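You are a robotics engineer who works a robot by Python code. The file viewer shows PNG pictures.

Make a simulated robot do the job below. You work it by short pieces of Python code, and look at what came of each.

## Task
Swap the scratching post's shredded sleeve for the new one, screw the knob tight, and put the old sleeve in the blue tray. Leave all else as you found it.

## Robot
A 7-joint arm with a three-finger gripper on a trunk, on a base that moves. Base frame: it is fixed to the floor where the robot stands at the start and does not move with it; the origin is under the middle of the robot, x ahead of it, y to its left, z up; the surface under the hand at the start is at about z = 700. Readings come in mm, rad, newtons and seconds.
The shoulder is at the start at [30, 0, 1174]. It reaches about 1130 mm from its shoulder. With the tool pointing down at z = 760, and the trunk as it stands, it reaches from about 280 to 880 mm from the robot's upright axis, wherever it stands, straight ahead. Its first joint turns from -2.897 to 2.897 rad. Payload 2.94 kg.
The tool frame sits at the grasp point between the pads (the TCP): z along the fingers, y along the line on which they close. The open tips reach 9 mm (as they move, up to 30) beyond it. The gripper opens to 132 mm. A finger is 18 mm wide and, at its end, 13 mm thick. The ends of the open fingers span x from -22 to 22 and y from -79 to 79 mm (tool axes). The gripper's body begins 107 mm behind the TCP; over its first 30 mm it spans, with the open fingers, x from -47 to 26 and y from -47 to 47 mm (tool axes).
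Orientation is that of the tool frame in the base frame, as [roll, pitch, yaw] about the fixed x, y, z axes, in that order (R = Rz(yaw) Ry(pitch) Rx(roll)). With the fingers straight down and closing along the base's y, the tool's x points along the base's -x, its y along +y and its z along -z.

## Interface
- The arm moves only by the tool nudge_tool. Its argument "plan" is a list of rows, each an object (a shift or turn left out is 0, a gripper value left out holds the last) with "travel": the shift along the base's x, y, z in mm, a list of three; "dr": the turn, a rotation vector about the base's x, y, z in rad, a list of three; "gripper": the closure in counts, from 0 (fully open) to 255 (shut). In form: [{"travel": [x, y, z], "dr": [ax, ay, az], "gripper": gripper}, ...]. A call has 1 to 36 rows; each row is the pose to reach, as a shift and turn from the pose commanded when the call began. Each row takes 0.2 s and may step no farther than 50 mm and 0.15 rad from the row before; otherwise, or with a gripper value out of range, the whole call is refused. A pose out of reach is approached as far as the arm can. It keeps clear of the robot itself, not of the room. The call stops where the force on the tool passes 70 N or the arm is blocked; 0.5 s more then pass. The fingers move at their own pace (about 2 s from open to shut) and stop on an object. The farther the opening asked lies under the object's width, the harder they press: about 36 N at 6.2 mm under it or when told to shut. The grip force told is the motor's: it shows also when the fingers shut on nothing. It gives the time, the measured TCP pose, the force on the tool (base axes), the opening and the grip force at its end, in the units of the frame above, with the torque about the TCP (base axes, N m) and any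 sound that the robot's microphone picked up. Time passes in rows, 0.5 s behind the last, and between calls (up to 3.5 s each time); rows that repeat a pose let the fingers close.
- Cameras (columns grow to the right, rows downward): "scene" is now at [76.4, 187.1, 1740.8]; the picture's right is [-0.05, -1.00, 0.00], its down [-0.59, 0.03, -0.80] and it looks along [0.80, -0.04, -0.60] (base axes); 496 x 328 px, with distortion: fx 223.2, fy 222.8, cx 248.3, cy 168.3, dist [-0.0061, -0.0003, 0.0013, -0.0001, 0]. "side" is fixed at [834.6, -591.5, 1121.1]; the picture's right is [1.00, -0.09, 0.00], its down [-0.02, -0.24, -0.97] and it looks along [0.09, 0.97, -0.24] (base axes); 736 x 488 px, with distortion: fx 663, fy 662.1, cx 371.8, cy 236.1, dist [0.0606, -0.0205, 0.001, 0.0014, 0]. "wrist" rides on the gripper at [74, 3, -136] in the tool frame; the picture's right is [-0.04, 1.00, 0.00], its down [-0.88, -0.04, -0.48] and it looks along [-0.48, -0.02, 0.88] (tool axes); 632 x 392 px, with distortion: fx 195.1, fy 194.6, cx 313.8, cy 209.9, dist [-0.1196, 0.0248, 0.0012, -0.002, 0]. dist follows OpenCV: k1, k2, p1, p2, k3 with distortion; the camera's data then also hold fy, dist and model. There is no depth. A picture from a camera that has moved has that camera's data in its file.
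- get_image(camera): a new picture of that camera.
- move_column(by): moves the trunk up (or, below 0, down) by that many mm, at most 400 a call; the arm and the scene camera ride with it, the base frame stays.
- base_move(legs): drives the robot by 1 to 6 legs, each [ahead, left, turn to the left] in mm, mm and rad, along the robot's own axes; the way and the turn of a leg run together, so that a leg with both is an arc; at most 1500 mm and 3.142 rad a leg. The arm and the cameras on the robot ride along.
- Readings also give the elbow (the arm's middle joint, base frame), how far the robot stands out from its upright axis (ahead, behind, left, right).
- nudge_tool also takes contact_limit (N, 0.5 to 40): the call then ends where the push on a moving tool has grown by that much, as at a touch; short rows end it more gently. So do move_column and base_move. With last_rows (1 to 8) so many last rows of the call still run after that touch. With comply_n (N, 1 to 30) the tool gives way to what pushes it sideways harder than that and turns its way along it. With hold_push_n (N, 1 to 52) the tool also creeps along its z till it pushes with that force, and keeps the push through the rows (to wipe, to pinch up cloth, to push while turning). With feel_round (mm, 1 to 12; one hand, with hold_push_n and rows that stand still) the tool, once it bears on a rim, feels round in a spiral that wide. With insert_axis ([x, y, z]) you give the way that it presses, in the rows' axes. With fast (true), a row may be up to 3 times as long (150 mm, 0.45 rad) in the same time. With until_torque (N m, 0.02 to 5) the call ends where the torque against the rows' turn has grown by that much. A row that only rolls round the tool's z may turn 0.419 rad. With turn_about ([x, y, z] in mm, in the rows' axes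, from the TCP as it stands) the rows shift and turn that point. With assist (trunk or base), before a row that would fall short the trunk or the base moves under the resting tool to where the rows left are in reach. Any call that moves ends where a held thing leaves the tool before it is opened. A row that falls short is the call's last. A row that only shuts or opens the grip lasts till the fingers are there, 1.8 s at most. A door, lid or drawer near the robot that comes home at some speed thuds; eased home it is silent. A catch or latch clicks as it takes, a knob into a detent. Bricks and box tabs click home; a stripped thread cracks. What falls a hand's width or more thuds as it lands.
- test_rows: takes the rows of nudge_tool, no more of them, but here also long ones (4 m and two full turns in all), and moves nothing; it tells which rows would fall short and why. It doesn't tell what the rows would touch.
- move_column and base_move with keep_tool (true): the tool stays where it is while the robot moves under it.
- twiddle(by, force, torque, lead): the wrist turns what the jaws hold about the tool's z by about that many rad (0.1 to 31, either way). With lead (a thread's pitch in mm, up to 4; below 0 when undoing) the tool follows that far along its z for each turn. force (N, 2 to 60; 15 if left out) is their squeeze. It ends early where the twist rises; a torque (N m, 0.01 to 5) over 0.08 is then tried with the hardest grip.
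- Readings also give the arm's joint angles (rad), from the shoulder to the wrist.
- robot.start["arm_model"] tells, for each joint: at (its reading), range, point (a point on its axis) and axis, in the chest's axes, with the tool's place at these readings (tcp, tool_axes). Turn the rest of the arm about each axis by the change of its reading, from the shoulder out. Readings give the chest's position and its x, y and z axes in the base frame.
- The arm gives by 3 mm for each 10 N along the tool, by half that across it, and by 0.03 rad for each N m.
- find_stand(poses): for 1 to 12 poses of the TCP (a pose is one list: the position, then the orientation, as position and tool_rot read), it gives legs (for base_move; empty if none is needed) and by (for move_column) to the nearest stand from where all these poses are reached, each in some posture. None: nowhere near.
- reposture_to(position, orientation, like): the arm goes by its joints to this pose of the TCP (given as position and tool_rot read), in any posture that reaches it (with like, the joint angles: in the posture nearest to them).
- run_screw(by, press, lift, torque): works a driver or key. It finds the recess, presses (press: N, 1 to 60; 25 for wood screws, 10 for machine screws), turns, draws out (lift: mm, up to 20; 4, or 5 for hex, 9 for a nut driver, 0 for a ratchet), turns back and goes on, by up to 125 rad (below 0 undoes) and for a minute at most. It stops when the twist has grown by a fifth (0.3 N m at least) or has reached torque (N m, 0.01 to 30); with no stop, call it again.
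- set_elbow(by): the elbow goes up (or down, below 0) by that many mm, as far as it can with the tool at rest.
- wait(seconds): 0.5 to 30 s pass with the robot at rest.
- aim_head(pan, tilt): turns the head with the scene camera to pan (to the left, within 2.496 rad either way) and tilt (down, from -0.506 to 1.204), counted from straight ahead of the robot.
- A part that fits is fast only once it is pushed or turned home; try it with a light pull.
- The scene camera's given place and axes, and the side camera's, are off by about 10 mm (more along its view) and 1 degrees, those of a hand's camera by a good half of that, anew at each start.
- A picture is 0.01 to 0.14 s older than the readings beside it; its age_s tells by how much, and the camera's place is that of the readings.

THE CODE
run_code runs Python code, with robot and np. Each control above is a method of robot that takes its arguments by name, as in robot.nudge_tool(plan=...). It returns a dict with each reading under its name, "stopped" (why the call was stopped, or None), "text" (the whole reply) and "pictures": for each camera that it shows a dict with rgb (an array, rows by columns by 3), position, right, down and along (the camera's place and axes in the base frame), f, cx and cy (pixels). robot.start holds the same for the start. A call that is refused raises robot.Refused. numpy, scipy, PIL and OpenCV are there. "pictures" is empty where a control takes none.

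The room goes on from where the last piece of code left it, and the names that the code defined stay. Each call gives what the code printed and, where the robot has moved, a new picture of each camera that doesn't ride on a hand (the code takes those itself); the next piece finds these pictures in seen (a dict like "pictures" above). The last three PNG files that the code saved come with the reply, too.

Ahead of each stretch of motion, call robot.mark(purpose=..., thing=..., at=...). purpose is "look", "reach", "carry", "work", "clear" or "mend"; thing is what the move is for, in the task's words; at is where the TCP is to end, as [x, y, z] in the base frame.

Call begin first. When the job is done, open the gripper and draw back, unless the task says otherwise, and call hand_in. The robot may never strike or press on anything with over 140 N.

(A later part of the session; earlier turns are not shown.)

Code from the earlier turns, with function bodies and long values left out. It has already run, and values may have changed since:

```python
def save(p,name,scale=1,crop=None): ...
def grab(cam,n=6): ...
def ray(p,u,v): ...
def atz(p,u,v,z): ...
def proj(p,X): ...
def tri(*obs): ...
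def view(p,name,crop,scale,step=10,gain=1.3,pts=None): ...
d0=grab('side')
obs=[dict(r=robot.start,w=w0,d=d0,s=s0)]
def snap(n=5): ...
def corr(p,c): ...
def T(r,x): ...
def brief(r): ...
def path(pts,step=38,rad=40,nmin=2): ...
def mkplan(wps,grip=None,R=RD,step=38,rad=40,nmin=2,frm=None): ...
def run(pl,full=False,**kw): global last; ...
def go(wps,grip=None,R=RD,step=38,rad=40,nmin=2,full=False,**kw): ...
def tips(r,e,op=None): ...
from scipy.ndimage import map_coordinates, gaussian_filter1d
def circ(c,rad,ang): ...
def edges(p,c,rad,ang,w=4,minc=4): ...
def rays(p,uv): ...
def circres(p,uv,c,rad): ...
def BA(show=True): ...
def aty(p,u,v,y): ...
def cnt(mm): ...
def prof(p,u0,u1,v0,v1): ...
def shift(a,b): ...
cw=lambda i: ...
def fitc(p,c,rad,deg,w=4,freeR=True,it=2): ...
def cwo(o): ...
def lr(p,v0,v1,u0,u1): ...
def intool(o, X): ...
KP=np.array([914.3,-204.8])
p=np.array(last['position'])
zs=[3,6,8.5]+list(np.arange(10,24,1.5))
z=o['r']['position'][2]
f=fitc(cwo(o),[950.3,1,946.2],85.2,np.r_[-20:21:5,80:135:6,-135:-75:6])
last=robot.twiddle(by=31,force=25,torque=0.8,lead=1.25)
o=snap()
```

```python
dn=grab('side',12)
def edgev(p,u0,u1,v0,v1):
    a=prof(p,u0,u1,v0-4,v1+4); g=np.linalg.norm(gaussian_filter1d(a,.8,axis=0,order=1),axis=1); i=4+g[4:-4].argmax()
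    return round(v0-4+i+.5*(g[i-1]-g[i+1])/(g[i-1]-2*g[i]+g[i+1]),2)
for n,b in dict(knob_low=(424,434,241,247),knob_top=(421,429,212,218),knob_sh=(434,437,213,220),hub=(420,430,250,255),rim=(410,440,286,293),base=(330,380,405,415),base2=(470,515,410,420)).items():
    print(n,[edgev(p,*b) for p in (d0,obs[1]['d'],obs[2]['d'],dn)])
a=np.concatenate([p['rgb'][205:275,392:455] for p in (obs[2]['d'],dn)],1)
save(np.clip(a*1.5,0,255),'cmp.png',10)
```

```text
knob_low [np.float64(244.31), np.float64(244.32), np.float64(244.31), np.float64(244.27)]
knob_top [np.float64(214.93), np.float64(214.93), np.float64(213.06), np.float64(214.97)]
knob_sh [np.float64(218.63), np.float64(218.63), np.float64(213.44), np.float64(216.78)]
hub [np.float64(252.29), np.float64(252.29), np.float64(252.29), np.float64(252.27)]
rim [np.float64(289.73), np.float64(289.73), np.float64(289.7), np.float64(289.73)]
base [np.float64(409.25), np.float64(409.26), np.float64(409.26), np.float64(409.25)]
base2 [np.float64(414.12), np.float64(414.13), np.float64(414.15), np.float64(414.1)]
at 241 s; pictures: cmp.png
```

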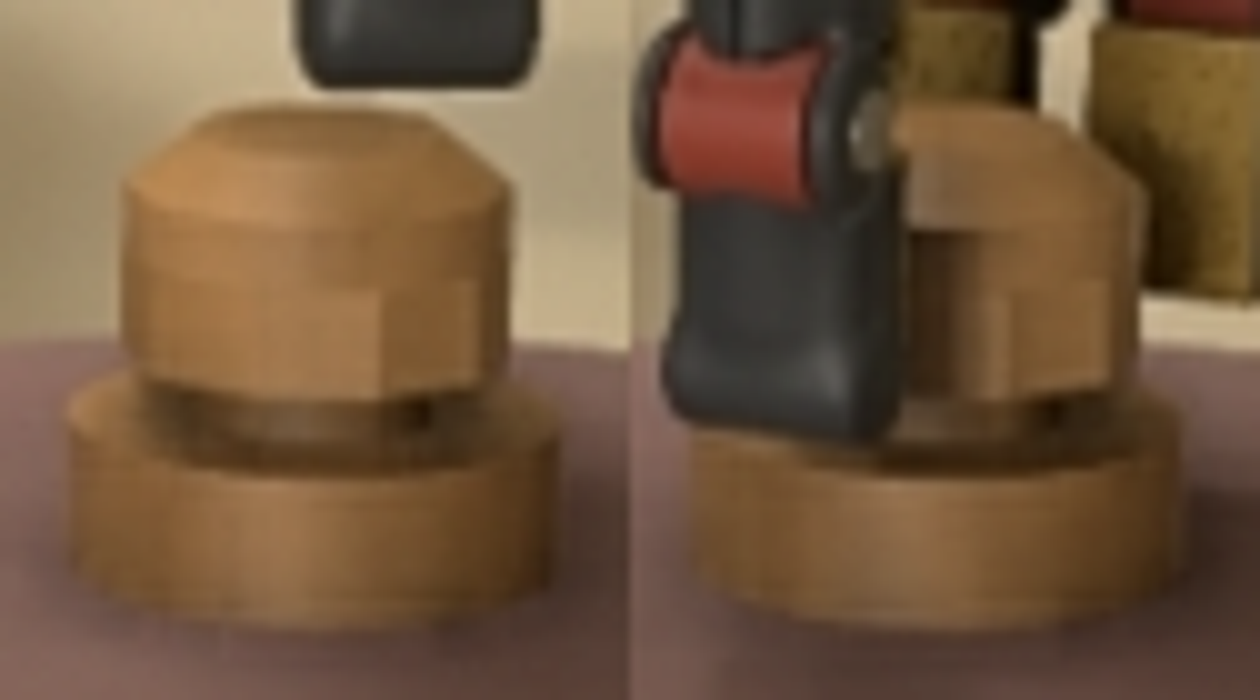

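```python
robot.mark(purpose='clear',thing='knob',at=[790,-10,1110])
p=np.array(last['position'])
go([[p[0],p[1],1075],[790,-10,1110]],grip=0,rad=40,step=38,full=True)
o=snap(); save(o['w'],'w.png',2)
view(o['d'],'d.png',(280,190,570,488),3,20)
```

```text
time: 243.2
position: [790.8, -8.0, 1110.3]
tool_rot: [3.137, 0.006, 3.141]
ft_force: [-0.2, -0.6, -0.6]
wrist_torque: [0.0, 0.0, -0.01]
opening: 131.9
grasp_force: 0.0
joint angles: [0.297, 0.075, 0.466, 1.597, 0.009, 0.995, -0.307]
elbow: [430.7, 102.0, 1570.7]
joints allow a turn about the tool's z of: [3.316, -2.618]
trunk travel left (down, up): [-238.0, 302.0]
robot x, y, heading: [243.6, 152.0, -0.003]
stands out: [609.0, 288.0, 271.0, 270.0]
chest position: [245.3, 151.7, 1173.6]
chest axes: [[1.0, -0.0059, -0.004], [0.0059, 1.0, 0.0001], [0.004, -0.0001, 1.0]]
head pan, tilt: [-0.049, 0.634]
at 243 s; pictures: scene, side, w.png, d.png
```

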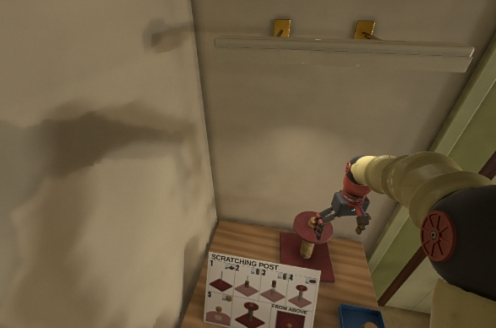

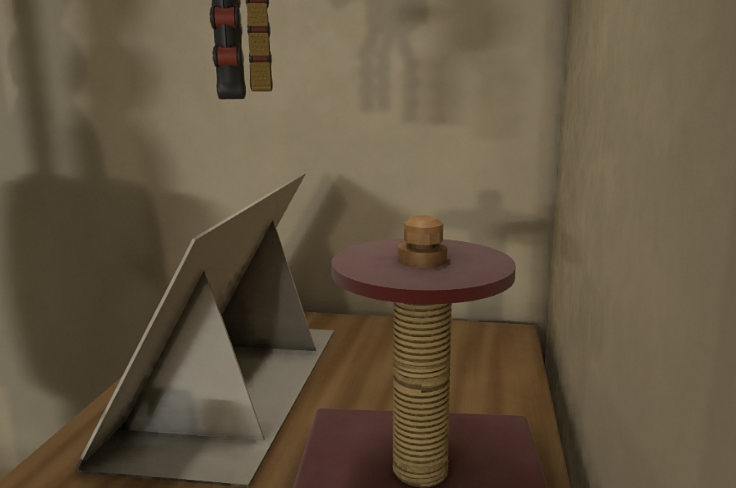

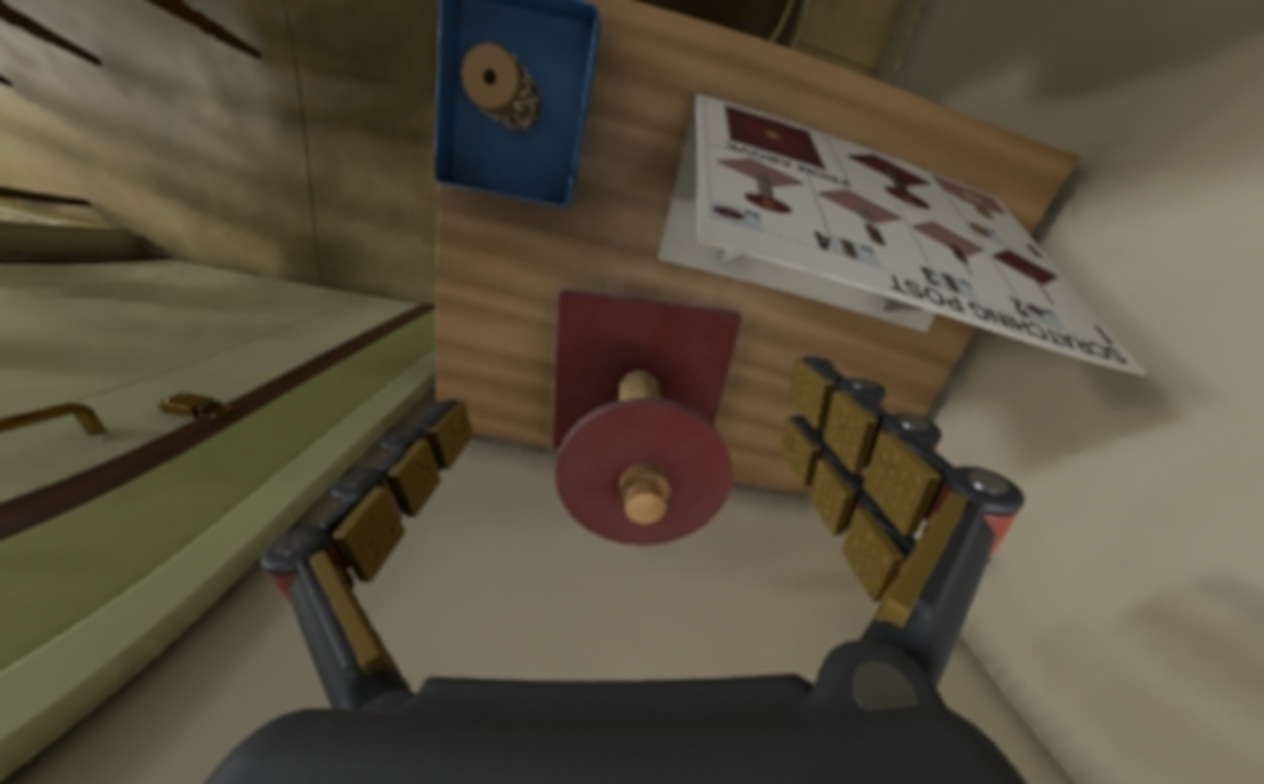

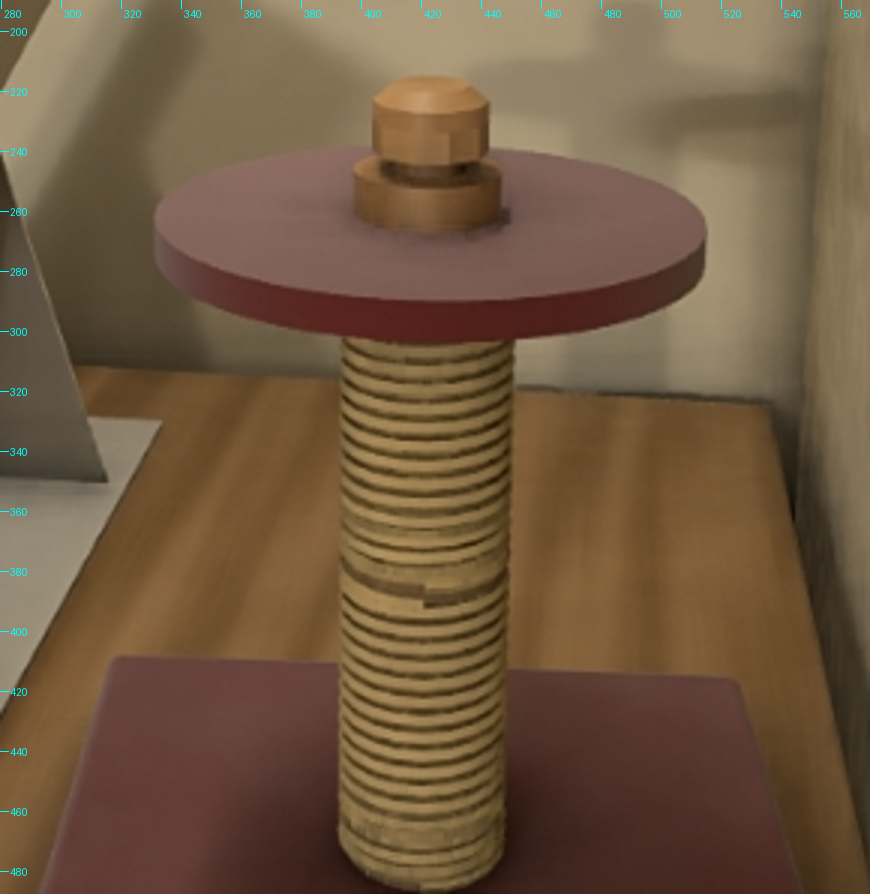

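Request:
hand_in()

```text
Handed in.
```

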